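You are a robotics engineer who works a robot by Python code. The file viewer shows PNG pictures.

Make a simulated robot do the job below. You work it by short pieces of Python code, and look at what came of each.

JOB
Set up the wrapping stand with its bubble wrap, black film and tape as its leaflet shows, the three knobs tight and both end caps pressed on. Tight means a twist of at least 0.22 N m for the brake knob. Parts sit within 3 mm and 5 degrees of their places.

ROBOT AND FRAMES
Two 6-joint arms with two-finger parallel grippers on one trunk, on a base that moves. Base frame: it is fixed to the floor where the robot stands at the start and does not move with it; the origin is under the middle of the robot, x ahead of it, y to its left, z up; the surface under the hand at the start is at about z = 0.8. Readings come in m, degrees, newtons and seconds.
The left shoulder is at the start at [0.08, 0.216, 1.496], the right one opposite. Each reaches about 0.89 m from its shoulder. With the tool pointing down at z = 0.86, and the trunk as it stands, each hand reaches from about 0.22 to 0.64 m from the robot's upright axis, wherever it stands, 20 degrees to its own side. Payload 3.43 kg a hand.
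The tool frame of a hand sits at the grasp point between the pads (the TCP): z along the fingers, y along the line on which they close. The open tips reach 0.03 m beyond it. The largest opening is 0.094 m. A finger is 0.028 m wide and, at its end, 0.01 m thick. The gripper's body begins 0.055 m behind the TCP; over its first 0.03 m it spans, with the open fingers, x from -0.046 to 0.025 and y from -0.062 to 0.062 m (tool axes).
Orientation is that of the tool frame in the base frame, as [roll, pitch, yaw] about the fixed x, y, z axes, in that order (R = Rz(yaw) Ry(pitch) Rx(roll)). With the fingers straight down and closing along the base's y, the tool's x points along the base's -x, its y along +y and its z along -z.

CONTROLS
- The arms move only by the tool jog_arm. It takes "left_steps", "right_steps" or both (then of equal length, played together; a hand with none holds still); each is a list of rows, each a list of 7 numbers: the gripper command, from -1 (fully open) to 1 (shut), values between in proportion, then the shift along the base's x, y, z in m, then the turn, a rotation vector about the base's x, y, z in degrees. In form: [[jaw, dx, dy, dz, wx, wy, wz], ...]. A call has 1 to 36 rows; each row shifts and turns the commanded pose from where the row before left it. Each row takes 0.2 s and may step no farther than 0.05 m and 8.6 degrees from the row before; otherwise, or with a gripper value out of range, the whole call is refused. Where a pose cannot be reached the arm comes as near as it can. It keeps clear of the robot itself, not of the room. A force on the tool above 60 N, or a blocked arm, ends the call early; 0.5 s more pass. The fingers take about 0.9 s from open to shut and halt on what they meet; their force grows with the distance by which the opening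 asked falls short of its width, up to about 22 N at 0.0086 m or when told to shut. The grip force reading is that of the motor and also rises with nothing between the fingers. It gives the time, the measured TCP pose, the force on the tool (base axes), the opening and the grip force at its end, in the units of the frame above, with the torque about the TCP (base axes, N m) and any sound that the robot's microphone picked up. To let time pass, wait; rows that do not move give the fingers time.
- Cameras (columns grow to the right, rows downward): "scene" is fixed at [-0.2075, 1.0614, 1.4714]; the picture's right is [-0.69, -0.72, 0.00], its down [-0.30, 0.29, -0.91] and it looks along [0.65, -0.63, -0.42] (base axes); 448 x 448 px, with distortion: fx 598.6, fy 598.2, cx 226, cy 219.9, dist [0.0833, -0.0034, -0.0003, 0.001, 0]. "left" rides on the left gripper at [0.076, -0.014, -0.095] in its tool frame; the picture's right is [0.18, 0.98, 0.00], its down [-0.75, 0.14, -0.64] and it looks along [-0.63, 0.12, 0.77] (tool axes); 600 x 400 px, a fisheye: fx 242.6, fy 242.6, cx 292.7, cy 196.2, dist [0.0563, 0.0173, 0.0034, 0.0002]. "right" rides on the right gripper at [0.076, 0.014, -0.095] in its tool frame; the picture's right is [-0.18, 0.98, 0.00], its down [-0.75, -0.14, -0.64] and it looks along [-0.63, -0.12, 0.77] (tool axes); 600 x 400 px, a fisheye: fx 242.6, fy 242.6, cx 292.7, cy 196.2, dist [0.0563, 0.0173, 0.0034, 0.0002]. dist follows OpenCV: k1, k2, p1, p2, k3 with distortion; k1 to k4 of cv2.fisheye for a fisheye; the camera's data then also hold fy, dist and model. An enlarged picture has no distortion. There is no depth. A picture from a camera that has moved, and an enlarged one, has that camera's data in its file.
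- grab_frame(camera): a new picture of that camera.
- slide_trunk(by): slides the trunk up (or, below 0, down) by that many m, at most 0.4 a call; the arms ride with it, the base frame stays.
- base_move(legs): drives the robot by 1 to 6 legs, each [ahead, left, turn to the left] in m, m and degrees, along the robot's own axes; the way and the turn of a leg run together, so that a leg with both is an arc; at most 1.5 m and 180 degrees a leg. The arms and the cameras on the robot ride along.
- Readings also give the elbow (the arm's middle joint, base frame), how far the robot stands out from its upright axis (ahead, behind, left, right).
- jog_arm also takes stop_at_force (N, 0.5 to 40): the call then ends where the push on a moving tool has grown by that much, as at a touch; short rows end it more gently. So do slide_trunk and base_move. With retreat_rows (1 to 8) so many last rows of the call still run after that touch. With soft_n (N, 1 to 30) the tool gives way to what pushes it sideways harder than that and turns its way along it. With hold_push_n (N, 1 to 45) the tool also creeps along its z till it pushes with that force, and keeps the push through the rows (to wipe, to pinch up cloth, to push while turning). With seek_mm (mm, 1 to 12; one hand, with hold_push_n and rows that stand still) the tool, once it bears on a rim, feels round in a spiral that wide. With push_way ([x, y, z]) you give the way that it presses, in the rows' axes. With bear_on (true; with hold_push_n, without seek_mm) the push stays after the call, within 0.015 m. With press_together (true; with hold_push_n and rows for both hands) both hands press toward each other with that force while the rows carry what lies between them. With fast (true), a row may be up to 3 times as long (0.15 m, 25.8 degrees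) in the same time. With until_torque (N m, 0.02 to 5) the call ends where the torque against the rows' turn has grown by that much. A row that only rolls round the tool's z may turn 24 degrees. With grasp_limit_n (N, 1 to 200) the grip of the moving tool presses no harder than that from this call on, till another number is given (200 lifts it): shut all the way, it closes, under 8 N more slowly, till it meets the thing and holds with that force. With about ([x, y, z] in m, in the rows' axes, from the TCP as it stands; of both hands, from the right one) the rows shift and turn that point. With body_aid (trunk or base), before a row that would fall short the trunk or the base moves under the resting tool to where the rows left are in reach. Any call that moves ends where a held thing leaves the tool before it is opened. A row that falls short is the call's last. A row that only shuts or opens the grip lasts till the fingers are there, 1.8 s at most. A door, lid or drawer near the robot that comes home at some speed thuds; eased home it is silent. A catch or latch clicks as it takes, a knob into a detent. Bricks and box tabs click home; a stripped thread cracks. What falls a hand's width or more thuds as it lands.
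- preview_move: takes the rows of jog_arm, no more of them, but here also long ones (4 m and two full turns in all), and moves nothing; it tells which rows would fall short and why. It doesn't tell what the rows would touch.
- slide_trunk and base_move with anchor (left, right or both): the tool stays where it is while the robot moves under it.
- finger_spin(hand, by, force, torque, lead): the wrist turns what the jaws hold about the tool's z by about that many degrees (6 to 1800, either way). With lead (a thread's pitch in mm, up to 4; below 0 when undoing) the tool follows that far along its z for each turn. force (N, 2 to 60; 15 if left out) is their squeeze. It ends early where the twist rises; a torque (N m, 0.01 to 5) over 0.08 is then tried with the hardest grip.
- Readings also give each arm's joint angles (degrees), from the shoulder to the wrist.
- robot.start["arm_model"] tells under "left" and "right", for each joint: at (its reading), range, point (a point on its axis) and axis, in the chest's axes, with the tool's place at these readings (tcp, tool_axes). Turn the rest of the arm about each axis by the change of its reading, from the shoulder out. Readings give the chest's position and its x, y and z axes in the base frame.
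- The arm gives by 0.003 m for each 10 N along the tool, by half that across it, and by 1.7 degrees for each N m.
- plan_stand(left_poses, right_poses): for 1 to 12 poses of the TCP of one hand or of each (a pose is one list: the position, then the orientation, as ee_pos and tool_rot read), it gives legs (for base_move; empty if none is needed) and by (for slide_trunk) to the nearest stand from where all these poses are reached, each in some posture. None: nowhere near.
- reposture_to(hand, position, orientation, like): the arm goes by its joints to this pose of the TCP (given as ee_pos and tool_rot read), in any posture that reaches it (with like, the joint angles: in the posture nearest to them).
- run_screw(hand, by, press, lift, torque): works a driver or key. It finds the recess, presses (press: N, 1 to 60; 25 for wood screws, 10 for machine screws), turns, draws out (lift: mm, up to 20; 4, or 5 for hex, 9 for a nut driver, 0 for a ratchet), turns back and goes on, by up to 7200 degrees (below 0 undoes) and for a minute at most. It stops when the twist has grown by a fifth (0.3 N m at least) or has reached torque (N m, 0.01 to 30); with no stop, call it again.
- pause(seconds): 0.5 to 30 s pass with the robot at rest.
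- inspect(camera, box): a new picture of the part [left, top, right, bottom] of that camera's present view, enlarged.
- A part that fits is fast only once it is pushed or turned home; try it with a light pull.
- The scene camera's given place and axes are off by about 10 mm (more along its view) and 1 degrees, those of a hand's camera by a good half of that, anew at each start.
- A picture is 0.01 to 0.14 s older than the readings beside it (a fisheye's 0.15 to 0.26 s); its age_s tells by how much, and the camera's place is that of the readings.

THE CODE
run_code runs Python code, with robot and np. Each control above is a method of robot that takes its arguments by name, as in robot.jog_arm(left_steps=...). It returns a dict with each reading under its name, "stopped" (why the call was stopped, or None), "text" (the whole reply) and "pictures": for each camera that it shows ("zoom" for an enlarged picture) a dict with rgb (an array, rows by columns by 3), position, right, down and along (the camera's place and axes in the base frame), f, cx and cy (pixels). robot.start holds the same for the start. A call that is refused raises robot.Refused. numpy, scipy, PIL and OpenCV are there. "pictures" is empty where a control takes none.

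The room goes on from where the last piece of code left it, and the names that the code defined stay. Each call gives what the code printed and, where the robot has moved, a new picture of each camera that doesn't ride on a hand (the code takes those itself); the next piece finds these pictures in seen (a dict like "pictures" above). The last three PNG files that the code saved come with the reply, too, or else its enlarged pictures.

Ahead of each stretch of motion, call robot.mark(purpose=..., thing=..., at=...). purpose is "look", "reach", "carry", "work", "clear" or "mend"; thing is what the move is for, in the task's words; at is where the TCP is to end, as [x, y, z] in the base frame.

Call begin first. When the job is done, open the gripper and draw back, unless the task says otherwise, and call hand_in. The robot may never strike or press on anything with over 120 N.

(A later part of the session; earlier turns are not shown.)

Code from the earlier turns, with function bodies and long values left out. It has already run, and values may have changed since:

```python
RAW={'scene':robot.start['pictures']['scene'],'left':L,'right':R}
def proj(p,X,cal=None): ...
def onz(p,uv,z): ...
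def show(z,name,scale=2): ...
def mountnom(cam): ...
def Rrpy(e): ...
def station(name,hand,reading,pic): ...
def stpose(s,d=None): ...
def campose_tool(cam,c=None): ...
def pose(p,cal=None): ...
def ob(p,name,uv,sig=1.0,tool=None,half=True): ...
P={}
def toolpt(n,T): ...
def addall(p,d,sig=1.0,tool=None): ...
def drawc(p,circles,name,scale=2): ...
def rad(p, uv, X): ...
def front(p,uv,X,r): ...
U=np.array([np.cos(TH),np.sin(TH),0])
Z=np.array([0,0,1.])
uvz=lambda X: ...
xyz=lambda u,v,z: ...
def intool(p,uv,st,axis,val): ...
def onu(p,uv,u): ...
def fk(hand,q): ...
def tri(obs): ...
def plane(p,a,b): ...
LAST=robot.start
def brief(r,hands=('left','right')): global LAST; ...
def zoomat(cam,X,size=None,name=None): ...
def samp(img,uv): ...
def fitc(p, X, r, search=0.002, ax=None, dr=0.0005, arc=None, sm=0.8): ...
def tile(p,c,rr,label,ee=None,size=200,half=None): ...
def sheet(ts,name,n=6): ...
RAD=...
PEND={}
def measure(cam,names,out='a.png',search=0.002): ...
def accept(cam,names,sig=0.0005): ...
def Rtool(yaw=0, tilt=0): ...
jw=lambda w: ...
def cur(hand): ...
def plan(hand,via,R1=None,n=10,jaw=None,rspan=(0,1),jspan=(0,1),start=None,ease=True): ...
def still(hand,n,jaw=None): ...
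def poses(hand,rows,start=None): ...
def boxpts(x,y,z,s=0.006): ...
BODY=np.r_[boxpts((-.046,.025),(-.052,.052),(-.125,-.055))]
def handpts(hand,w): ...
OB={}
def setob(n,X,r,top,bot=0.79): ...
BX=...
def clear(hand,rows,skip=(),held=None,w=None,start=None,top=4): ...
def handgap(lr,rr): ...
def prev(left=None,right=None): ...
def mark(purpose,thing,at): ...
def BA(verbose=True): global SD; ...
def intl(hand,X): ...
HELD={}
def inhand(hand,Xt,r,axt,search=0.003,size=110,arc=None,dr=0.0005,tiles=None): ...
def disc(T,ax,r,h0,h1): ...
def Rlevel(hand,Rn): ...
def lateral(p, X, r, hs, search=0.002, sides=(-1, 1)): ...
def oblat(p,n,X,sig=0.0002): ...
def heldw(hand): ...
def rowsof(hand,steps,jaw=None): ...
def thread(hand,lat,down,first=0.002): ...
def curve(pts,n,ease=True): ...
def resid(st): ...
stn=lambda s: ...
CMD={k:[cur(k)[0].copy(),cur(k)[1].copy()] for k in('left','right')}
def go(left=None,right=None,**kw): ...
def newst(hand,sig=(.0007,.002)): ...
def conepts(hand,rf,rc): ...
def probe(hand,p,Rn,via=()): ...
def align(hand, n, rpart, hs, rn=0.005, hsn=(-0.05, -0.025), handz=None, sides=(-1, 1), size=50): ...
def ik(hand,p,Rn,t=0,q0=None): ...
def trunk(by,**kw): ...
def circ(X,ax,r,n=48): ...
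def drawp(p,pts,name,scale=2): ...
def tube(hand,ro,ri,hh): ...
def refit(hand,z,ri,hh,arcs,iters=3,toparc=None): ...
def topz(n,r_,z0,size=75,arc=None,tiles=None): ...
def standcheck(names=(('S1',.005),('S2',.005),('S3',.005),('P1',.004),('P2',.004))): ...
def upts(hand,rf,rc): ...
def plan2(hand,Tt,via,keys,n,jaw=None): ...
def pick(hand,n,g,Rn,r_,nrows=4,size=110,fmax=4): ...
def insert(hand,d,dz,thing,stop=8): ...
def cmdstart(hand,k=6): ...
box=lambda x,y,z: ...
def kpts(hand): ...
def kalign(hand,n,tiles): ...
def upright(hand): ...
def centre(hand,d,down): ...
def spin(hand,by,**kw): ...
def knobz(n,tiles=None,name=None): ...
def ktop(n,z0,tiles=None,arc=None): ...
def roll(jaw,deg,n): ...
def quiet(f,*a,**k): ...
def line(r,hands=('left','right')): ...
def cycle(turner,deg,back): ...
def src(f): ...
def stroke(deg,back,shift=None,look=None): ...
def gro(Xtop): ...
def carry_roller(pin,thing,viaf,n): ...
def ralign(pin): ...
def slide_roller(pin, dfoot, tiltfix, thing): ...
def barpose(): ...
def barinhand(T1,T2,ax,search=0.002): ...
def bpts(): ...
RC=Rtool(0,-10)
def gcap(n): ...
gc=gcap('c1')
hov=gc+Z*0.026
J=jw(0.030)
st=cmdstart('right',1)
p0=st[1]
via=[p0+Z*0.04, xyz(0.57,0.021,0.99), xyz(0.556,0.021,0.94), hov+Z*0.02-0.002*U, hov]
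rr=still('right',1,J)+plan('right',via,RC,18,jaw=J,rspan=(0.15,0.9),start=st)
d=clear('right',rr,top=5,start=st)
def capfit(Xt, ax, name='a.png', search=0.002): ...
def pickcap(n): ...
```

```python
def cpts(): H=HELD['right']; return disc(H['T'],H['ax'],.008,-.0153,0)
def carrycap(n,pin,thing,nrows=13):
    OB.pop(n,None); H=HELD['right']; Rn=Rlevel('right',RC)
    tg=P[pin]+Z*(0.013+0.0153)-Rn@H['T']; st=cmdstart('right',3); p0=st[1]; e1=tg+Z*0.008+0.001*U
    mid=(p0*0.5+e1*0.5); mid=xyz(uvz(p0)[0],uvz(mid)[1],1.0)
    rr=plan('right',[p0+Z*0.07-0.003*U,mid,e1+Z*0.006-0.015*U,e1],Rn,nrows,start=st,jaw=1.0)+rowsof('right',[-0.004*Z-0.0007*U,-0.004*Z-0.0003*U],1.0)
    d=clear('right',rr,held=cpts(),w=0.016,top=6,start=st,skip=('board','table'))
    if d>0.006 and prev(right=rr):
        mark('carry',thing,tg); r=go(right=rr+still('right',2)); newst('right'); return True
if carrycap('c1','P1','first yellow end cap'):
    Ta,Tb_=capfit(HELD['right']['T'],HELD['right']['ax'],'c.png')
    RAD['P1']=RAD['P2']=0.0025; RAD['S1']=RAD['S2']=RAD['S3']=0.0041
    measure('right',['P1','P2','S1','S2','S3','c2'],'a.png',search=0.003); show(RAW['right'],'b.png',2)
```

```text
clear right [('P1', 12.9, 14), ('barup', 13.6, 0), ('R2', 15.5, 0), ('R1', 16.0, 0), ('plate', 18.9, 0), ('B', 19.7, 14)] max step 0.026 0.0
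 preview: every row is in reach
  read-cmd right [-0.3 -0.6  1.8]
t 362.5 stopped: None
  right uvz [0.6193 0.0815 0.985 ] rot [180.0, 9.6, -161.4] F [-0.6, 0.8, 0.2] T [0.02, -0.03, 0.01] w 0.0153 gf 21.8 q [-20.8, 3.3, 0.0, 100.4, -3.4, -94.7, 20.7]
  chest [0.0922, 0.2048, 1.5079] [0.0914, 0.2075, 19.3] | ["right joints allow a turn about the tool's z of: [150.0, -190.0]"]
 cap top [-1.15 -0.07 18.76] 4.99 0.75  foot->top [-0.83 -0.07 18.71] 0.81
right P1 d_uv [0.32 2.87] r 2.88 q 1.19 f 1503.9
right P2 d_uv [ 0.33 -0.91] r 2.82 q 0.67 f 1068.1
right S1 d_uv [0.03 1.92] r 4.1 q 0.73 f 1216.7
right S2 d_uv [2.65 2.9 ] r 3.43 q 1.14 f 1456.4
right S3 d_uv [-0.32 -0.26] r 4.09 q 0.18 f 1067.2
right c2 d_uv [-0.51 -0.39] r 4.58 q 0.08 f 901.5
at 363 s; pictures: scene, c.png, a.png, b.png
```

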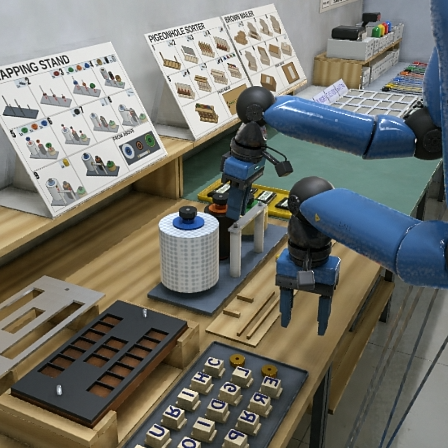

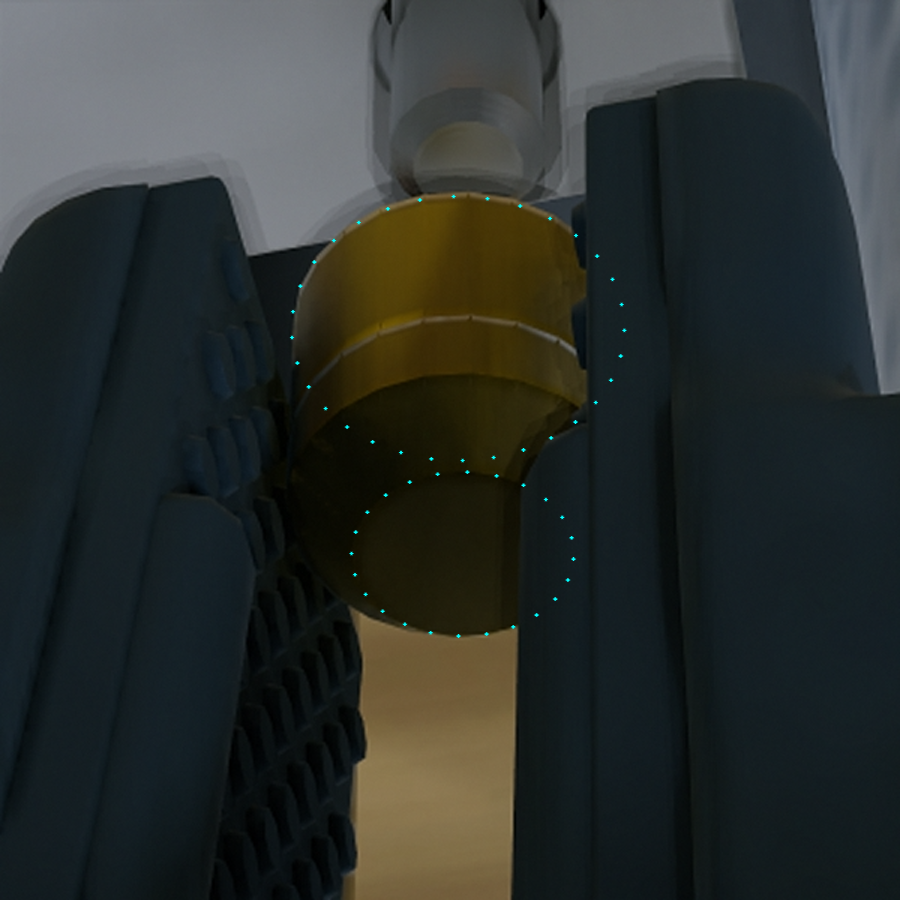

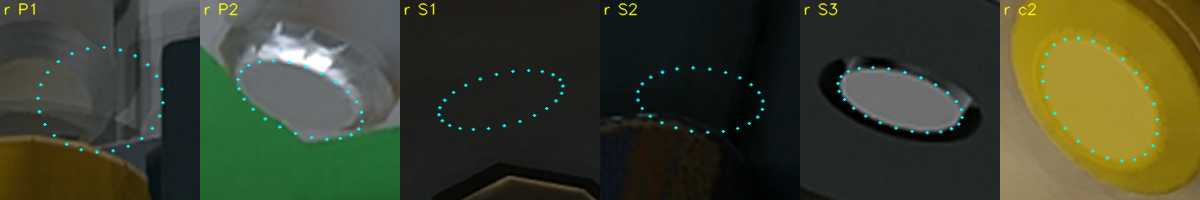

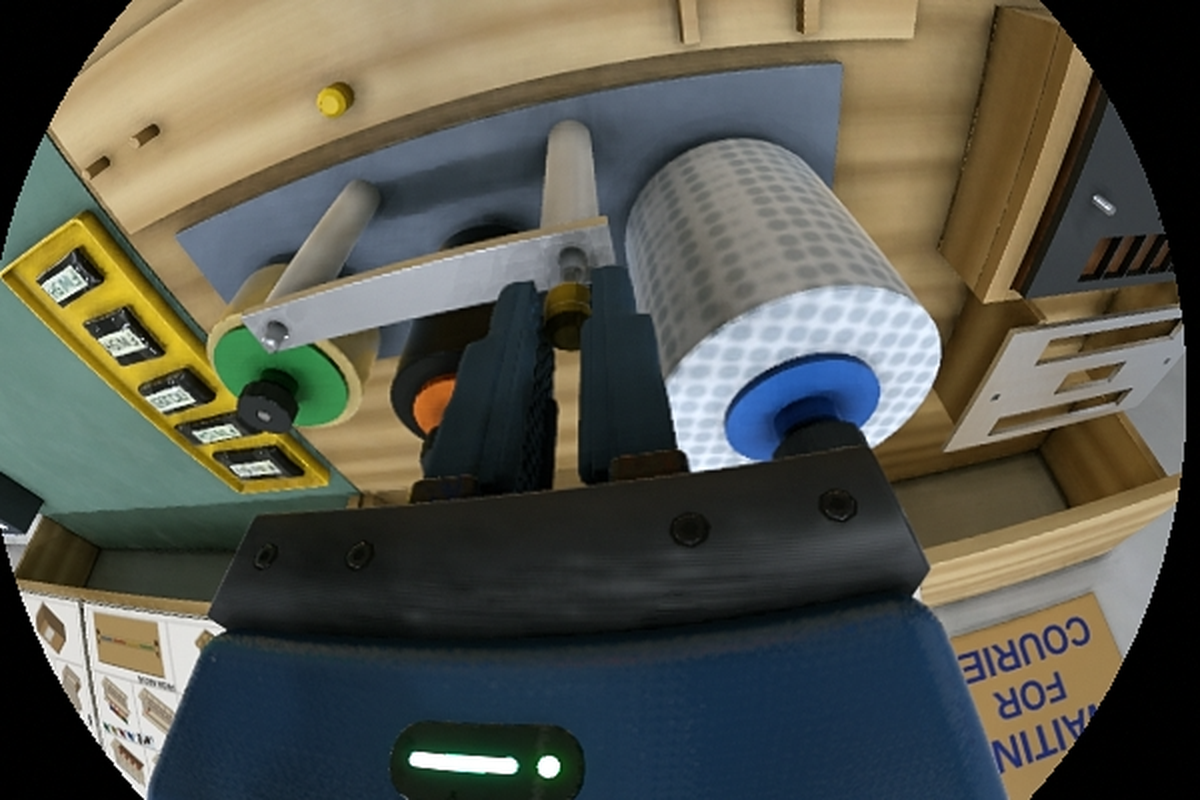

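```python
for n in('P1','S1','S2'): PEND.pop(('right',n))
Rt,pt=cur('right'); A=Rt@HELD['right']['ax']; X=heldw('right'); z=zoomat('right',X-0.006*A,70)
X0=onz(z,np.array([[468/1.5,164/1.5]]),P['P1'][2])[0]; print(uvz(X0-P['P1'])*1e3)
z=zoomat('right',P['P1'],45); ts=[]
c,rr_,q,ee=fitc(z,X0,.0027,0.0006,dr=0.0002,arc=[(60,300)]); print(uvz(c-P['P1'])*1e3,rr_,q); ts.append(tile(z,c,rr_,'P1',ee,500,half=90)); sheet(ts,'a.png')
PEND[('right','P1')]=(z,proj(z,c)[0])
accept('right',['P1','S3','c2'],0.0004); accept('right',['P2'],0.001); BA(False)
X=heldw('right'); cp=onz(z,proj(z,P['P1']),P['P1'][2])
print('station',uvz(cur('right')[1]),'cap top',uvz(X),'pin',uvz(P['P1']),'pin-foot',uvz(P['P1']-(X-0.0153*cur('right')[0]@HELD['right']['ax']))*1e3,'tilt',np.degrees(uvz(cur('right')[0]@HELD['right']['ax'])[:2]))
zs=zoomat('scene',P['P1']+0.015*Z,45); Rt,pt=cur('right')
fp=np.array([[x,y,zz_] for x in(-.014,.014) for y in(.0077,.0177,-.0077) for zz_ in np.linspace(.008,.03,6)])
drawp(zs,[circ(X-0.0153*Z,Z,.008,24),circ(P['P1'],Z,.004,12),pt+fp@Rt.T],'b.png')
```

```text
[-0.0674 -0.2146  0.    ]
[ 0.1114 -0.2734  0.    ] 0.002772394231038168 0.24792597576587558
station [0.62   0.0819 0.983 ] cap top [0.624  0.0819 0.9647] pin [0.6233 0.0826 0.9374] pin-foot [ -0.7518   0.7645 -12.0508] tilt [-0.1869  0.1442]
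at 363 s; pictures: a.png, b.png
```

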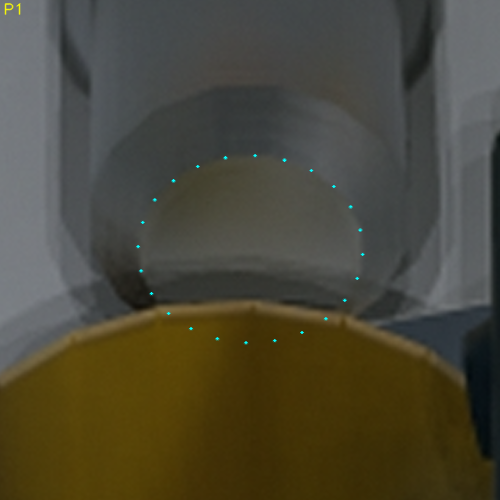

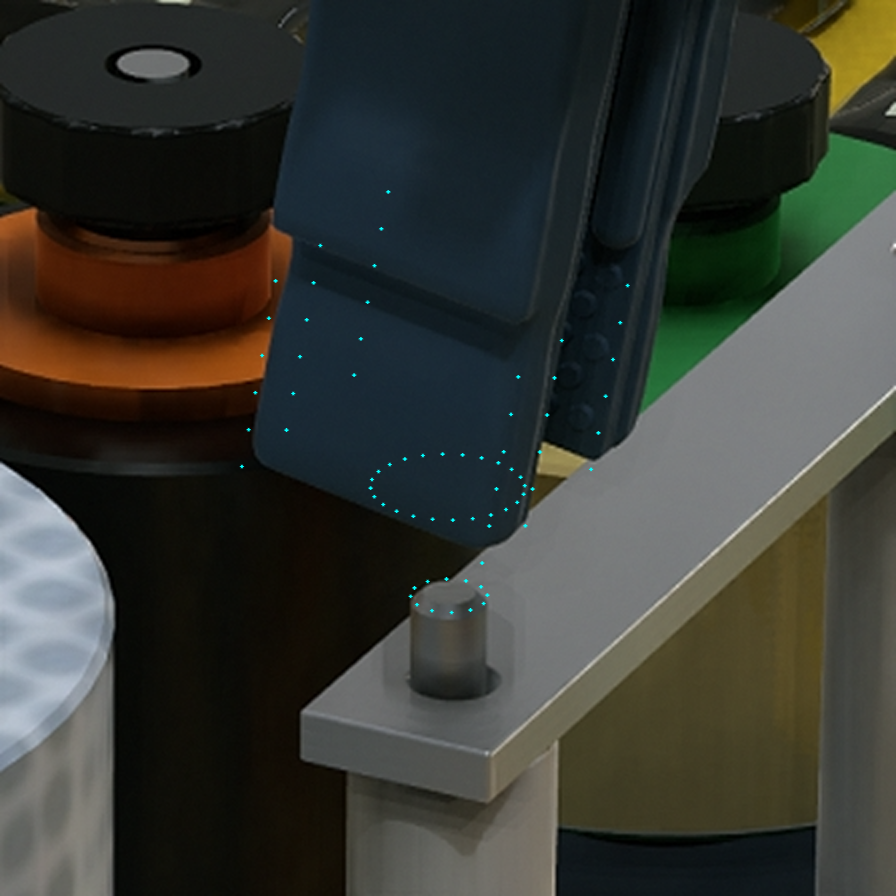

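```python
d=xyz(-0.0004,0.00078,0)
rows=rowsof('right',[d*.7-.002*Z,d*.3-.004*Z,-.004*Z,-.003*Z,-.0025*Z,-.002*Z,-.002*Z,-.0015*Z,-.001*Z],1.0)
zc0=cur('right')[1][2]; zr0=LAST['right_ee_pos'][2]; cz0=CMD['right'][1][2]
mark('work','first yellow end cap',cur('right')[1]+d-0.0213*Z)
r=go(right=rows,stop_at_force=7); newst('right')
print('F',uvz(np.array(r['right_ft_force'])),'went',r['right_ee_pos'][2]-zc0); print(r['text'][-300:])
Ta,Tb_=capfit(HELD['right']['T'],HELD['right']['ax'],'a.png')
zs=zoomat('scene',P['P1']+0.0*Z,45); X=heldw('right'); drawp(zs,[circ(X-0.0153*Z,Z,.008,24),circ(P['P1'],Z,.004,12)],'b.png')
```

```text
read-cmd right [1.2 0.5 1.2]
t 364.6 stopped: None
  right uvz [0.6204 0.0835 0.9624] rot [180.0, 9.6, -161.4] F [0.9, 0.5, 1.0] T [0.0, -0.02, -0.02] w 0.0153 gf 21.5 q [-21.0, 3.1, 0.0, 96.8, -3.4, -90.9, 21.1]
  chest [0.0921, 0.2046, 1.5079] [0.0914, 0.2074, 19.3] | ["right joints allow a turn about the tool's z of: [150.0, -190.0]"]
F [1.0138 0.1797 1.    ] went -0.02063600189614878
 turn about the tool's z of: [150.0, -190.0]
trunk travel left (down, up): [-0.838, 0.002]
robot x, y, heading: [0.0914, 0.2074, 19.3]
stands out: [0.501, 0.392, 0.378, 0.335]
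chest position: [0.0921, 0.2046, 1.5079]
chest axes: [[0.9448, 0.3277, 0.0], [-0.3277, 0.9448, 0.0001], [0.0, -0.0001, 1.0]]
 cap top [-1.16 -0.11 18.77] 4.99 1.04  foot->top [-0.61  0.07 18.68] 0.24
at 365 s; pictures: scene, a.png, b.png
```

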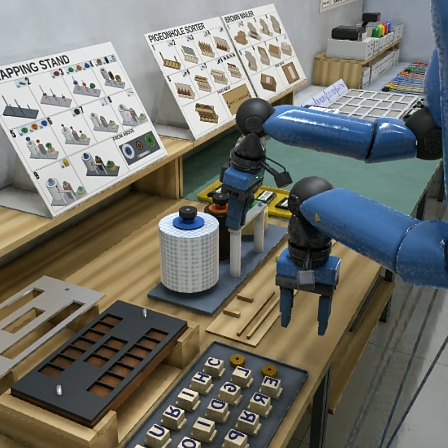

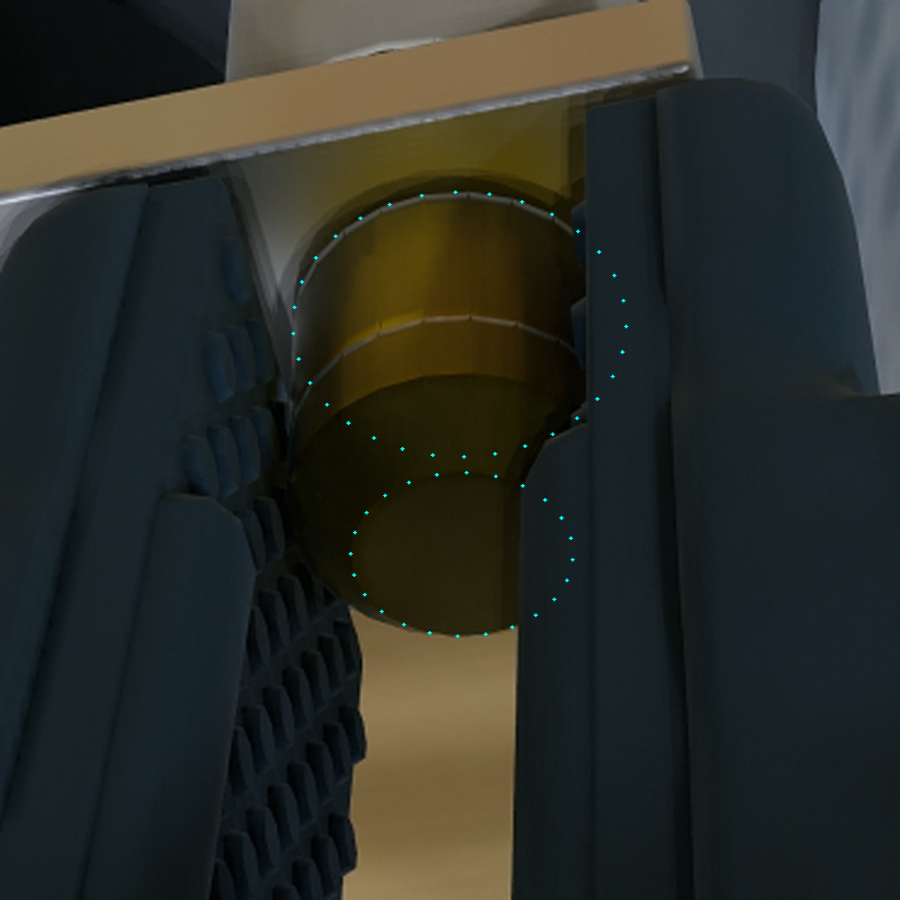

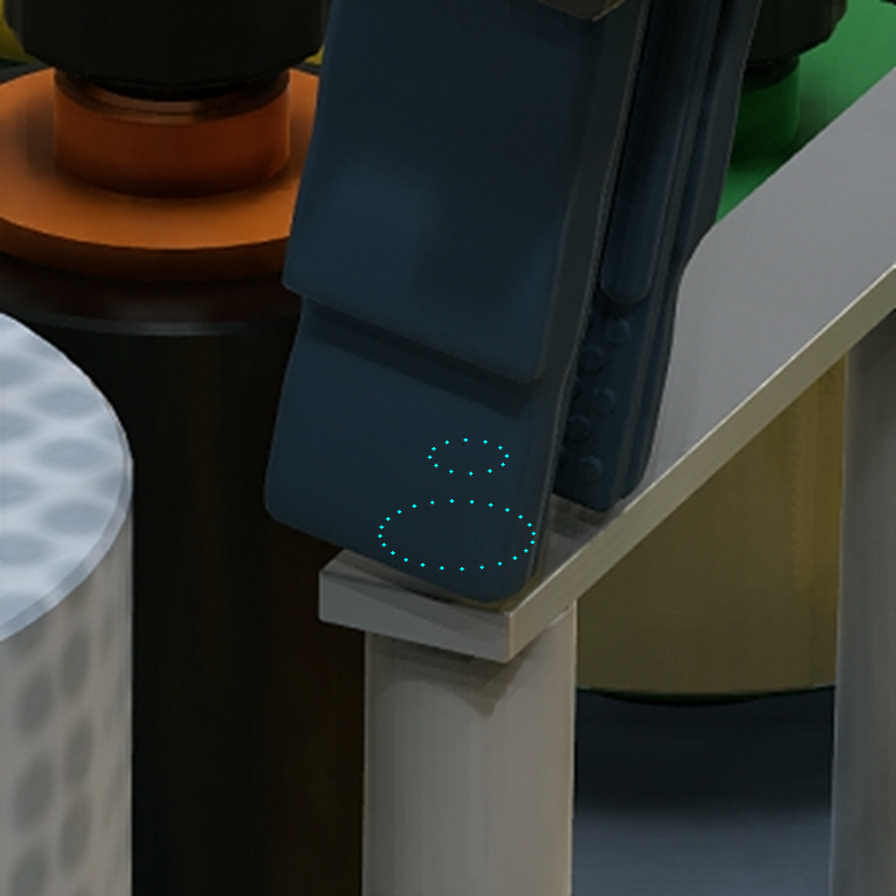

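```python
def snd(r): return [l for l in r['text'].split('\n') if not l.startswith(('left_','right_','time_s','chest','trunk','robot','stands','right joints','left joints'))]
r=go(right=rowsof('right',[-.0015*Z]*4+[-.001*Z],1.0)+still('right',2),stop_at_force=28); newst('right')
print('F',uvz(np.array(r['right_ft_force'])),snd(r))
Ta,Tb_=capfit(HELD['right']['T'],HELD['right']['ax'],'a.png')
zs=zoomat('scene',P['P1']+0.0*Z,45,'b.png')
```

```text
read-cmd right [0.8 0.2 6.9]
t 366.1 stopped: None
  right uvz [0.6199 0.0831 0.9611] rot [179.9, 9.8, -161.4] F [-0.4, -2.4, 14.7] T [-0.04, -0.06, -0.01] w 0.0153 gf 21.5 q [-21.0, 3.2, 0.0, 96.3, -3.6, -90.3, 21.2]
  chest [0.0903, 0.2042, 1.5065] [0.0914, 0.2074, 19.3] | ["right joints allow a turn about the tool's z of: [150.0, -190.0]", 'heard: snap']
F [-1.1596 -2.139  14.7   ] ['heard: snap']
 cap top [-2.18 -0.47 18.94] 4.92 0.93  foot->top [-1.29 -0.14 18.79] 0.44
at 366 s; pictures: scene, a.png, b.png
```

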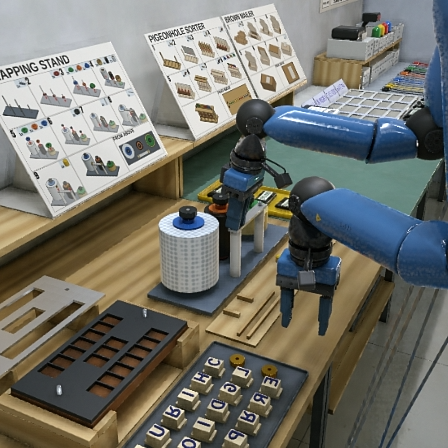

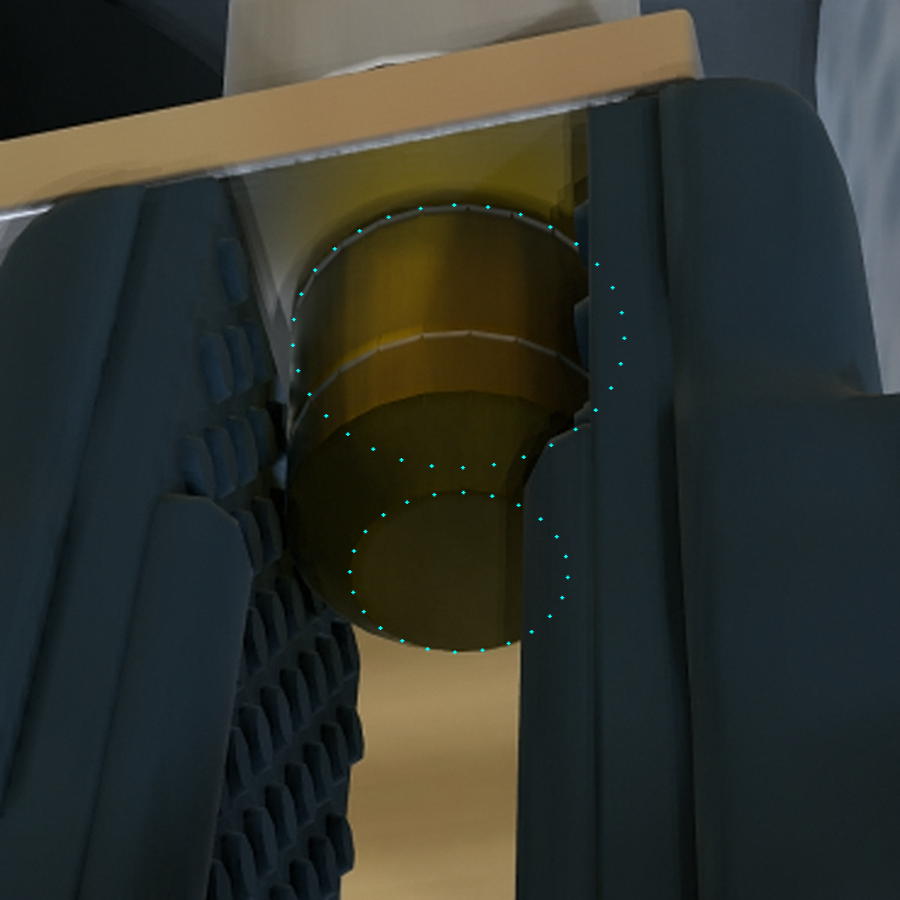

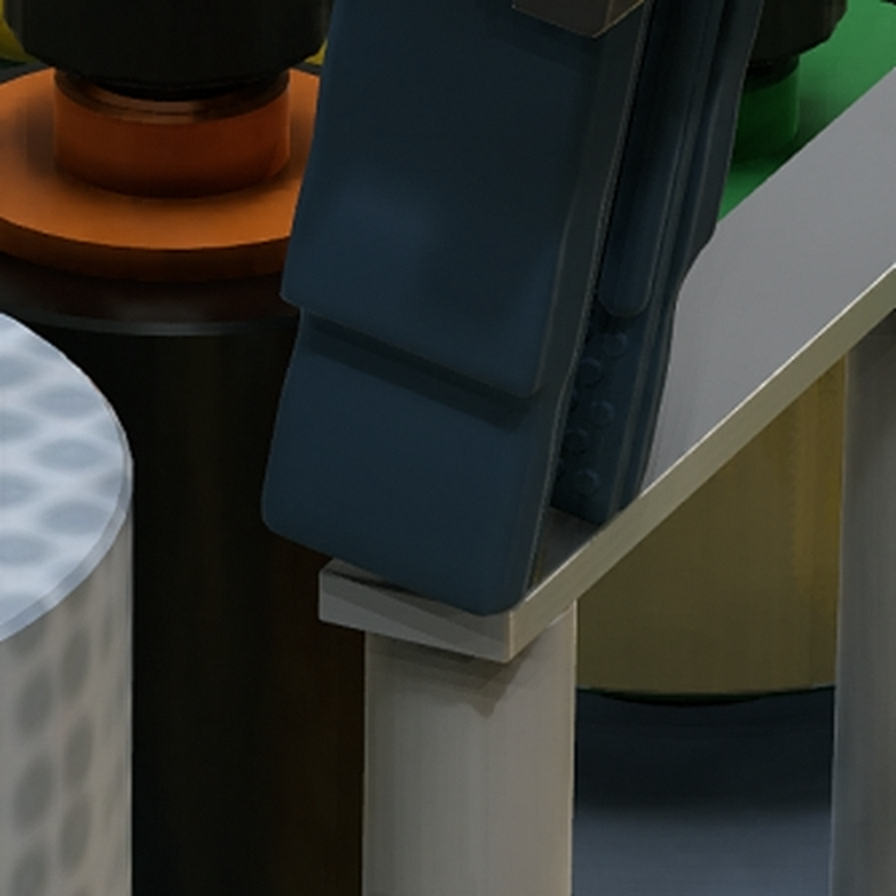

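```python
r=go(right=rowsof('right',[.003*Z,.003*Z,.0012*Z],1.0)+still('right',2),stop_at_force=25); newst('right')
print('F',uvz(np.array(r['right_ft_force'])),r.get('right_mean force'),snd(r))
Ta,Tb_=capfit(HELD['right']['T'],HELD['right']['ax'],'a.png')
```

```text
read-cmd right [ 0.6 -0.2  0.1]
t 367.3 stopped: None
  right uvz [0.6197 0.0828 0.9615] rot [180.0, 9.5, -161.3] F [-0.2, 0.3, -2.8] T [0.04, 0.0, 0.01] w 0.0153 gf 22.0 q [-20.8, 3.1, 0.0, 96.7, -3.3, -90.8, 21.0]
  chest [0.0937, 0.2054, 1.5079] [0.0914, 0.2075, 19.3] | ["right joints allow a turn about the tool's z of: [150.0, -190.0]"]
F [-0.0914  0.3488 -2.8   ] [0.13, -0.32, -1.78] []
 cap top [-2.26 -0.42 18.95] 4.94 0.88  foot->top [-1.35 -0.15 18.8 ] 0.42
at 367 s; pictures: scene, a.png
```

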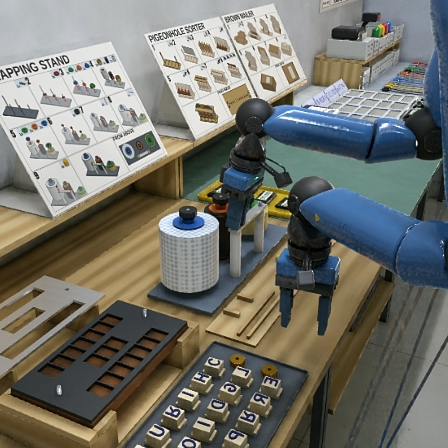

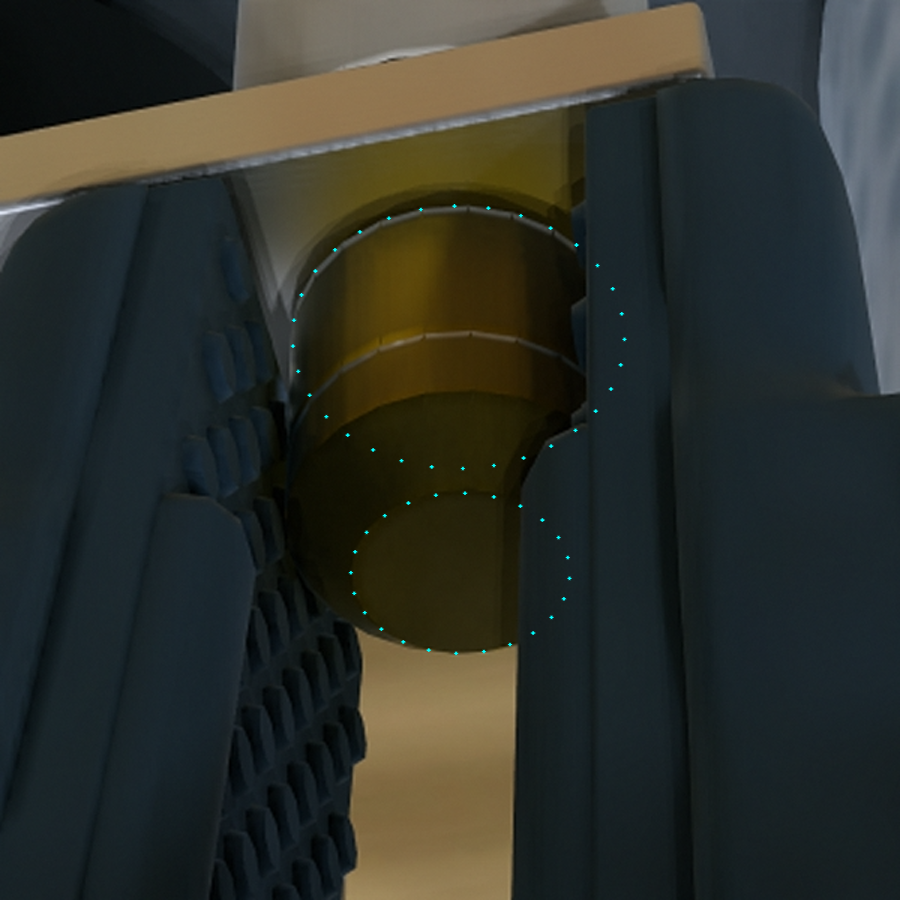

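```python
setob('CP1',P['P1'],.008,.944,.928)
gc=gcap('c2'); hov=gc+Z*0.026; J=jw(0.030)
st=cmdstart('right',1); p0=st[1]
via=[p0+Z*0.016-0.012*U, xyz(0.565,0.075,0.985), xyz(0.552,-0.015,0.935), hov+Z*0.025-0.003*U, hov]
rr=still('right',1,J)+plan('right',via,RC,12,jaw=J,start=st)
d=clear('right',rr,top=6,start=st,skip=('barup',)); clear('right',rr[2:],top=3,start=(st[0],p0+np.array(rr[1][1:4])))
if d>0.0035 and prev(right=rr):
    mark('clear','first yellow end cap',p0+Z*0.015-0.03*U)
    r=go(right=rr[:1])
    if r['right_grip_width']>0.027:
        mark('reach','second yellow end cap',gc)
        r=go(right=rr[1:]+still('right',2,J)); newst('right')
        measure('right',['c2'],'a.png',search=0.003)
        zs=zoomat('scene',P['P1'],40); drawp(zs,[circ(P['P1']*[1,1,0]+Z*.928,Z,.008,24),circ(P['P1']*[1,1,0]+Z*.9433,Z,.0048,12)],'b.png')
```

```text
clear right [('CP1', 6.5, 0), ('R1', 9.4, 0), ('P1', 10.8, 0), ('B', 13.0, 0), ('R2', 15.4, 12), ('c2', 15.6, 12)] max step 0.029 0.1
 clear right [('CP1', 6.6, 0), ('barup', 11.2, 0), ('P1', 11.2, 0)] max step 0.029 0.1
 preview: every row is in reach
  read-cmd right [ 1.4 -0.1  2. ]
t 368.1 stopped: None
  right uvz [0.6206 0.0829 0.9634] rot [179.9, 9.5, -161.3] F [0.5, 0.0, 0.0] T [0.01, 0.03, -0.03] w 0.0302 gf 0.1 q [-20.9, 3.2, 0.0, 96.7, -3.3, -90.9, 21.1]
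  chest [0.0932, 0.2055, 1.508] [0.0913, 0.2075, 19.3] | ["right joints allow a turn about the tool's z of: [150.0, -190.0]"]
  read-cmd right [-0.5  0.1  0.8]
t 371.0 stopped: None
  right uvz [ 0.5609 -0.0295  0.8657] rot [180.0, 9.7, -161.3] F [0.3, -0.5, 0.1] T [-0.01, -0.01, -0.01] w 0.0302 gf 0.1 q [-4.4, -8.6, 0.0, 91.8, -1.0, -73.4, 5.0]
  chest [0.0935, 0.2052, 1.508] [0.0914, 0.2075, 19.3] | ["right joints allow a turn about the tool's z of: [160.0, -170.0]"]
right c2 d_uv [0.04 0.42] r 5.0 q 0.26 f 1511.2
at 371 s; pictures: scene, a.png, b.png
```

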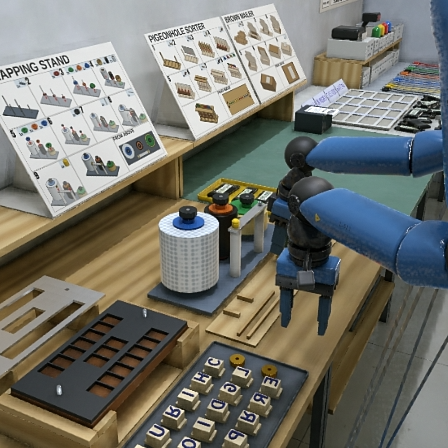

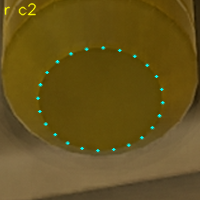

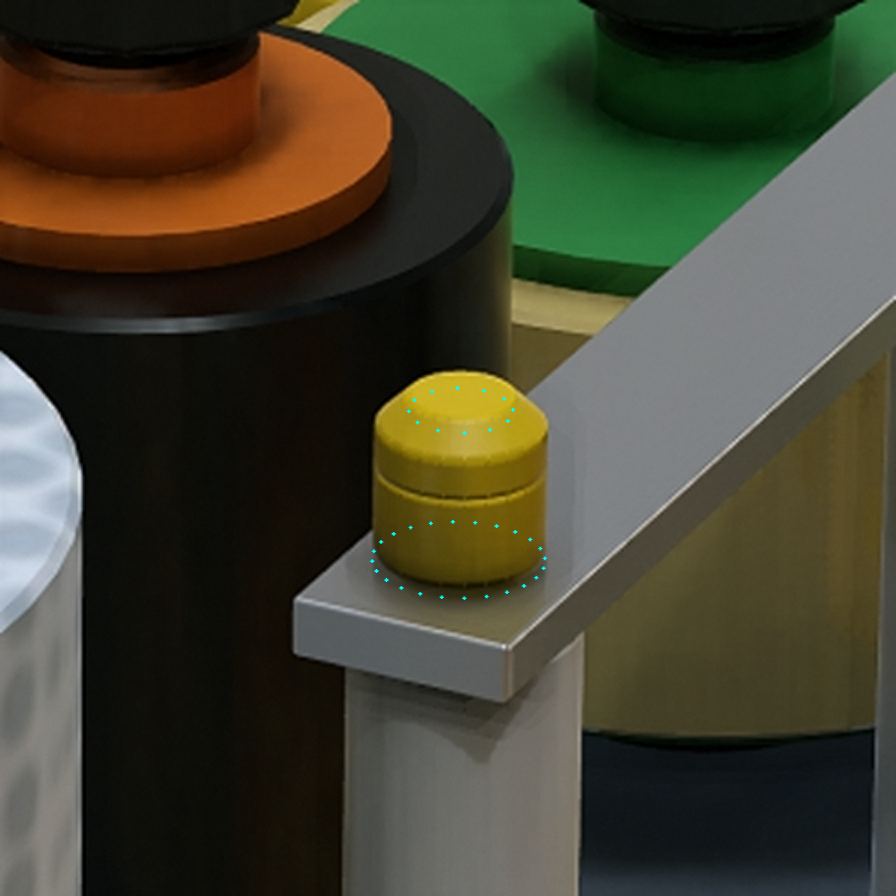

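```python
accept('right',['c2'],0.0006); BA(False)
r=pickcap('c2')
if r is not None and 0.014<r['right_grip_width']<0.0165:
    if carrycap('c2','P2','second yellow end cap',12):
        Ta,Tb_=capfit(HELD['right']['T'],HELD['right']['ax'],'c.png')
        measure('right',['S1','S2','S3','P2'],'a.png',search=0.002); show(RAW['right'],'b.png',2)
```

```text
clear right [('board', 1.5, 3), ('table', 6.5, 3), ('c2', 6.8, 3), ('barup', 14.2, 0)] max step 0.01 0.1
  read-cmd right [-0.4  1.2 -0. ]
t 372.1 stopped: None
  right uvz [ 0.5611 -0.0281  0.8378] rot [179.9, 10.3, -160.8] F [0.1, -0.4, -0.6] T [0.03, -0.01, -0.01] w 0.0302 gf 0.2 q [-4.4, -7.7, 0.0, 85.7, -0.7, -67.7, 4.4]
  chest [0.0936, 0.2053, 1.508] [0.0914, 0.2075, 19.3] | ["right joints allow a turn about the tool's z of: [160.0, -170.0]"]
  read-cmd right [-0.2  1.2 -0.1]
t 373.1 stopped: None
  right uvz [ 0.5613 -0.0281  0.8377] rot [179.9, 10.3, -160.8] F [0.5, -0.4, 0.4] T [-0.03, 0.01, 0.02] w 0.0151 gf 22.1 q [-4.4, -7.7, 0.0, 85.7, -0.7, -67.7, 4.4]
  chest [0.0935, 0.2052, 1.508] [0.0914, 0.2075, 19.3] | ["right joints allow a turn about the tool's z of: [160.0, -170.0]"]
 cap top [-2.67 -0.19 18.3 ] 4.96 0.99  foot->top [-2.14  0.09 18.2 ] 0.25
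 moved by [0.3215 1.1871 0.    ]
 clear right [('P2', 13.1, 13), ('barup', 15.4, 0), ('R2', 15.6, 0), ('plate', 19.3, 0), ('F', 42.1, 13), ('U2', 48.5, 13)] max step 0.027 0.0
 preview: every row is in reach
  read-cmd right [-0.1 -1.   0.9]
t 376.4 stopped: None
  right uvz [ 0.6178 -0.0429  0.9839] rot [179.9, 10.3, -160.8] F [-0.1, 0.6, 0.4] T [-0.04, 0.01, -0.03] w 0.0151 gf 22.5 q [-1.4, -1.0, 0.0, 105.2, -0.1, -94.0, 1.3]
  chest [0.0935, 0.2052, 1.508] [0.0913, 0.2075, 19.3] | ["right joints allow a turn about the tool's z of: [170.0, -170.0]"]
 cap top [-2.86 -0.35 18.33] 4.74 1.46  foot->top [-2.46  0.1  18.26] 0.48
right S1 d_uv [-0.86 -0.36] r 4.06 q 0.13 f 629.3
right S2 d_uv [-0.32  0.1 ] r 4.05 q 0.26 f 1389.5
right S3 d_uv [-0.15  0.19] r 4.05 q 0.24 f 1473.6
right P2 d_uv [-0.08  0.11] r 2.81 q 0.6 f 1509.4
at 376 s; pictures: scene, c.png, a.png, b.png
```

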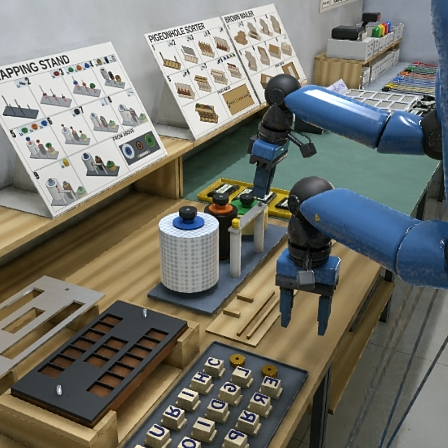

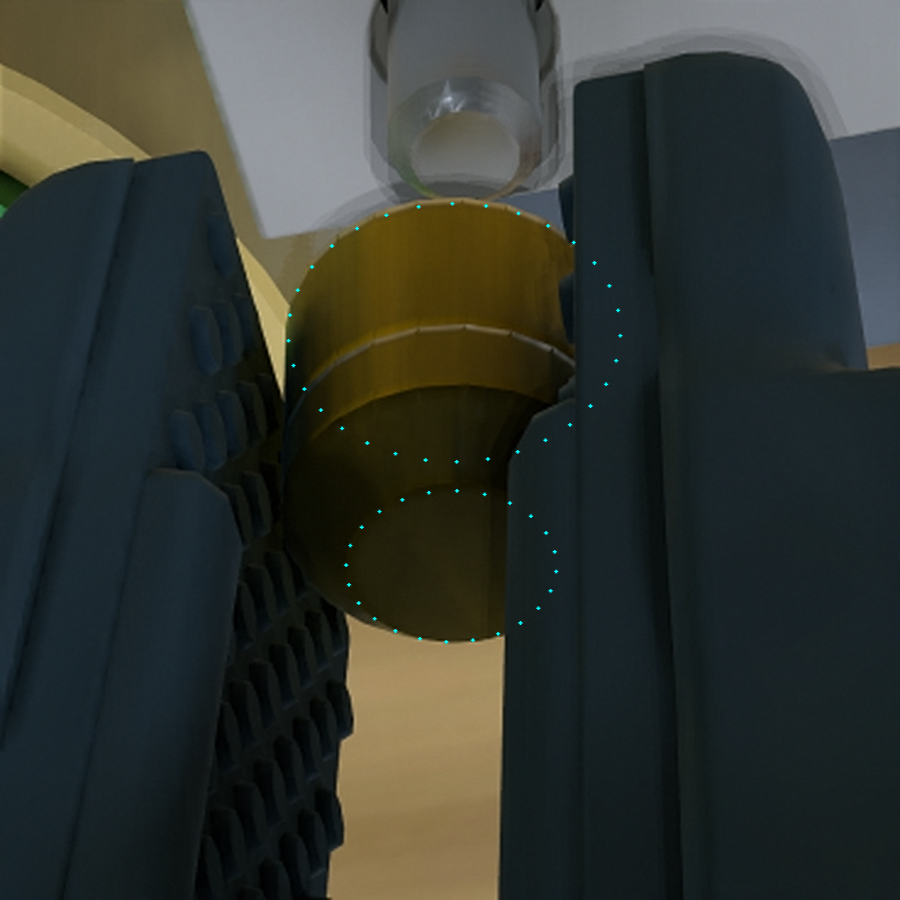

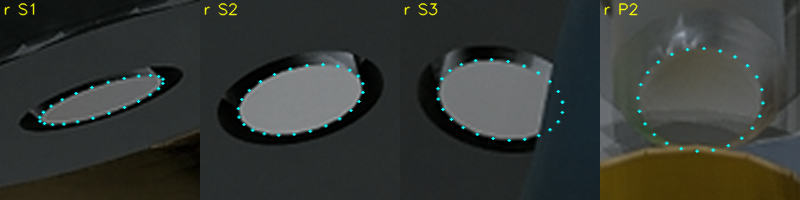

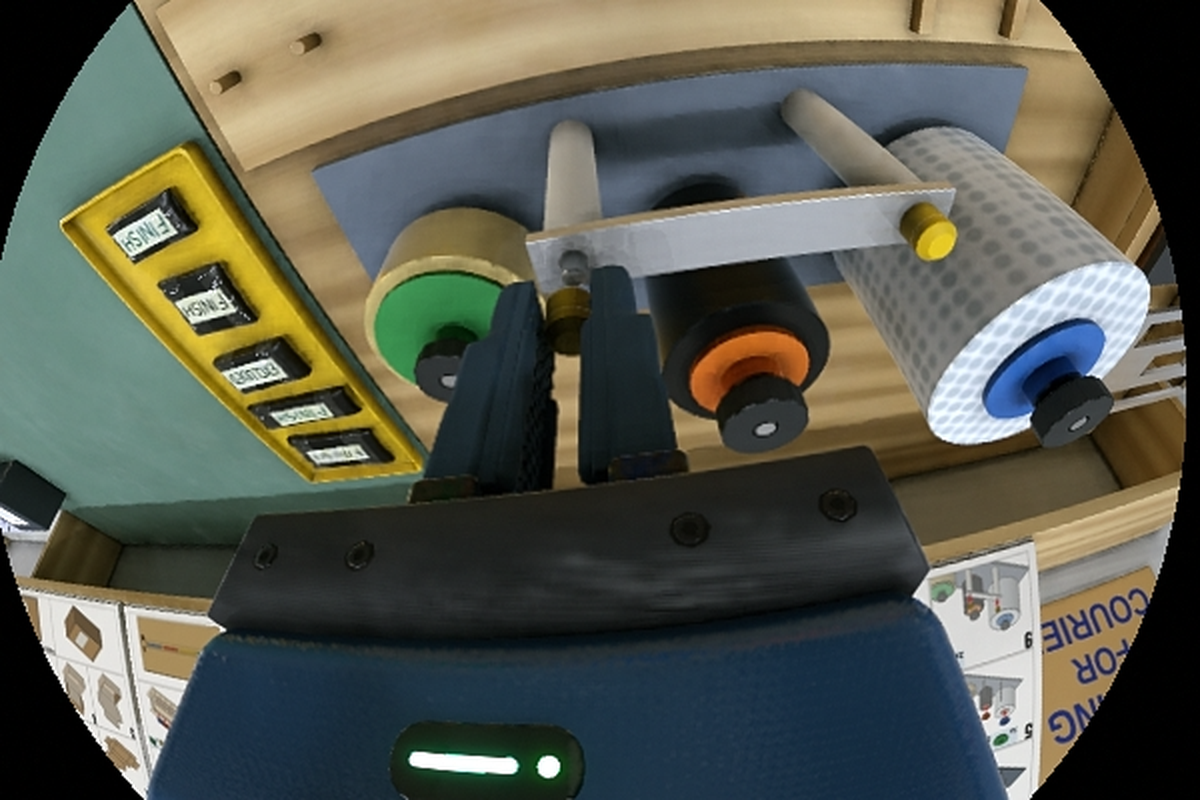

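```python
accept('right',['S1','S2','S3','P2'],0.0004); BA(False)
Rt,pt=cur('right'); A=Rt@HELD['right']['ax']; dd=P['P2']-(heldw('right')-0.0153*A); print('pin-foot',uvz(dd)*1e3,'tilt',np.degrees(uvz(A)[:2]))
if np.linalg.norm(dd[:2])<0.003:
    d=dd*[1,1,0]+0.0002*U; dz=-dd[2]+0.008+0.0006
    prof=np.array([2,4,4,3,2.5,2,1.5,1.5,1]); prof=prof/prof.sum()*dz
    rows=rowsof('right',[d*k-Z*m for k,m in zip([.7,.3]+[0]*7,prof)],1.0)
    mark('work','second yellow end cap',pt+d-dz*Z)
    r=go(right=rows,stop_at_force=7); newst('right')
    print('F',uvz(np.array(r['right_ft_force'])),'went',r['right_ee_pos'][2]-pt[2],'of',dz,snd(r))
    Ta,Tb_=capfit(HELD['right']['T'],HELD['right']['ax'],'a.png')
```

```text
pin-foot [ -0.5659   1.0098 -13.1111] tilt [-0.0243  0.0029]
  read-cmd right [ 1.2 -0.8  0.9]
t 378.4 stopped: None
  right uvz [ 0.6187 -0.0417  0.9622] rot [179.9, 10.3, -160.8] F [-0.6, -0.6, -0.6] T [0.01, 0.02, 0.01] w 0.0151 gf 21.5 q [-1.6, -1.4, 0.0, 101.9, -0.1, -90.2, 1.5]
  chest [0.0935, 0.2052, 1.508] [0.0914, 0.2075, 19.3] | ["right joints allow a turn about the tool's z of: [170.0, -170.0]"]
F [-0.7627 -0.372  -0.6   ] went -0.021193232443553978 of 0.021711114383063893 []
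 cap top [-2.73 -0.13 18.31] 4.95 0.93  foot->top [-2.13  0.06 18.2 ] 0.61
at 378 s; pictures: scene, a.png
```

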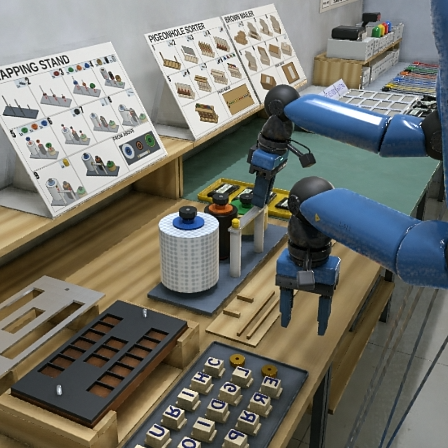

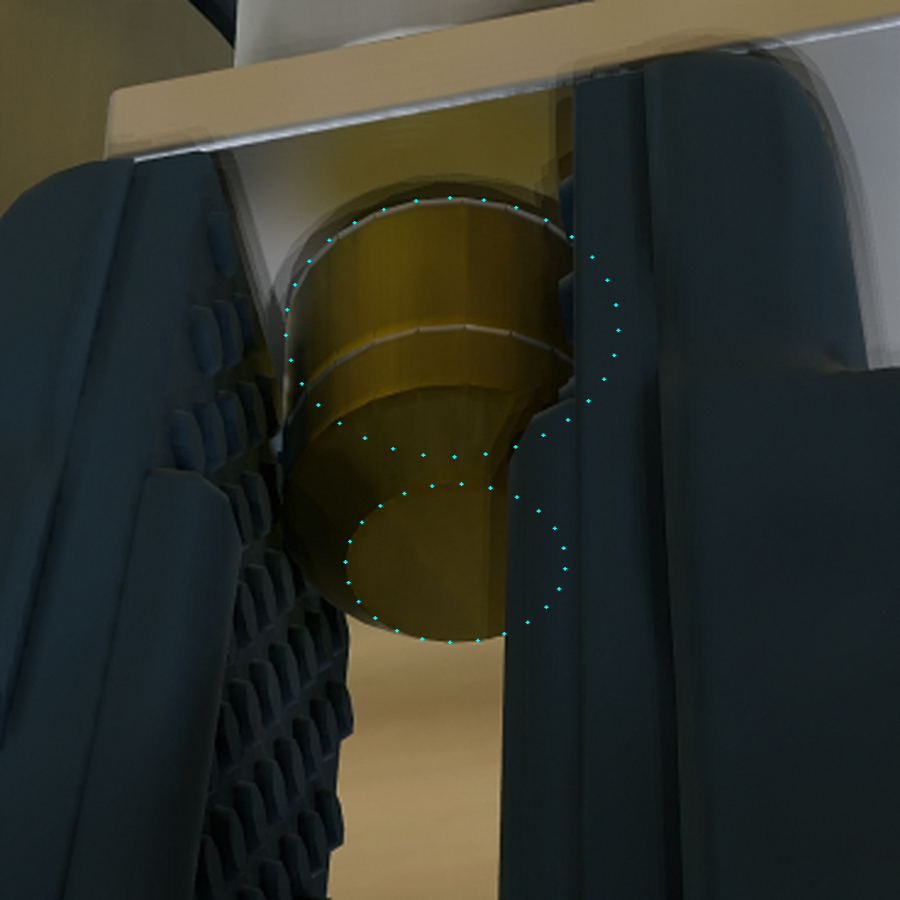

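```python
r=go(right=rowsof('right',[-.0015*Z]*5,1.0)+still('right',2),stop_at_force=28); newst('right')
print('F',uvz(np.array(r['right_ft_force'])),r.get('right_mean force'),snd(r))
Ta,Tb_=capfit(HELD['right']['T'],HELD['right']['ax'],'a.png')
```

```text
read-cmd right [1.1 0.5 6.6]
t 380.0 stopped: None
  right uvz [ 0.6186 -0.0404  0.9604] rot [179.9, 10.8, -160.8] F [-1.1, -1.9, 14.1] T [-0.03, -0.03, -0.01] w 0.0151 gf 21.6 q [-1.7, -1.4, 0.0, 101.3, -0.2, -89.2, 1.5]
  chest [0.0911, 0.2038, 1.5059] [0.0913, 0.2074, 19.3] | ["right joints allow a turn about the tool's z of: [170.0, -170.0]", 'heard: snap']
F [-1.6586 -1.4384 14.1   ] [-1.03, -2.19, 14.02] ['heard: snap']
 cap top [-3.61 -0.38 18.47] 4.96 1.38  foot->top [-2.73 -0.11 18.31] 0.51
at 380 s; pictures: scene, a.png
```

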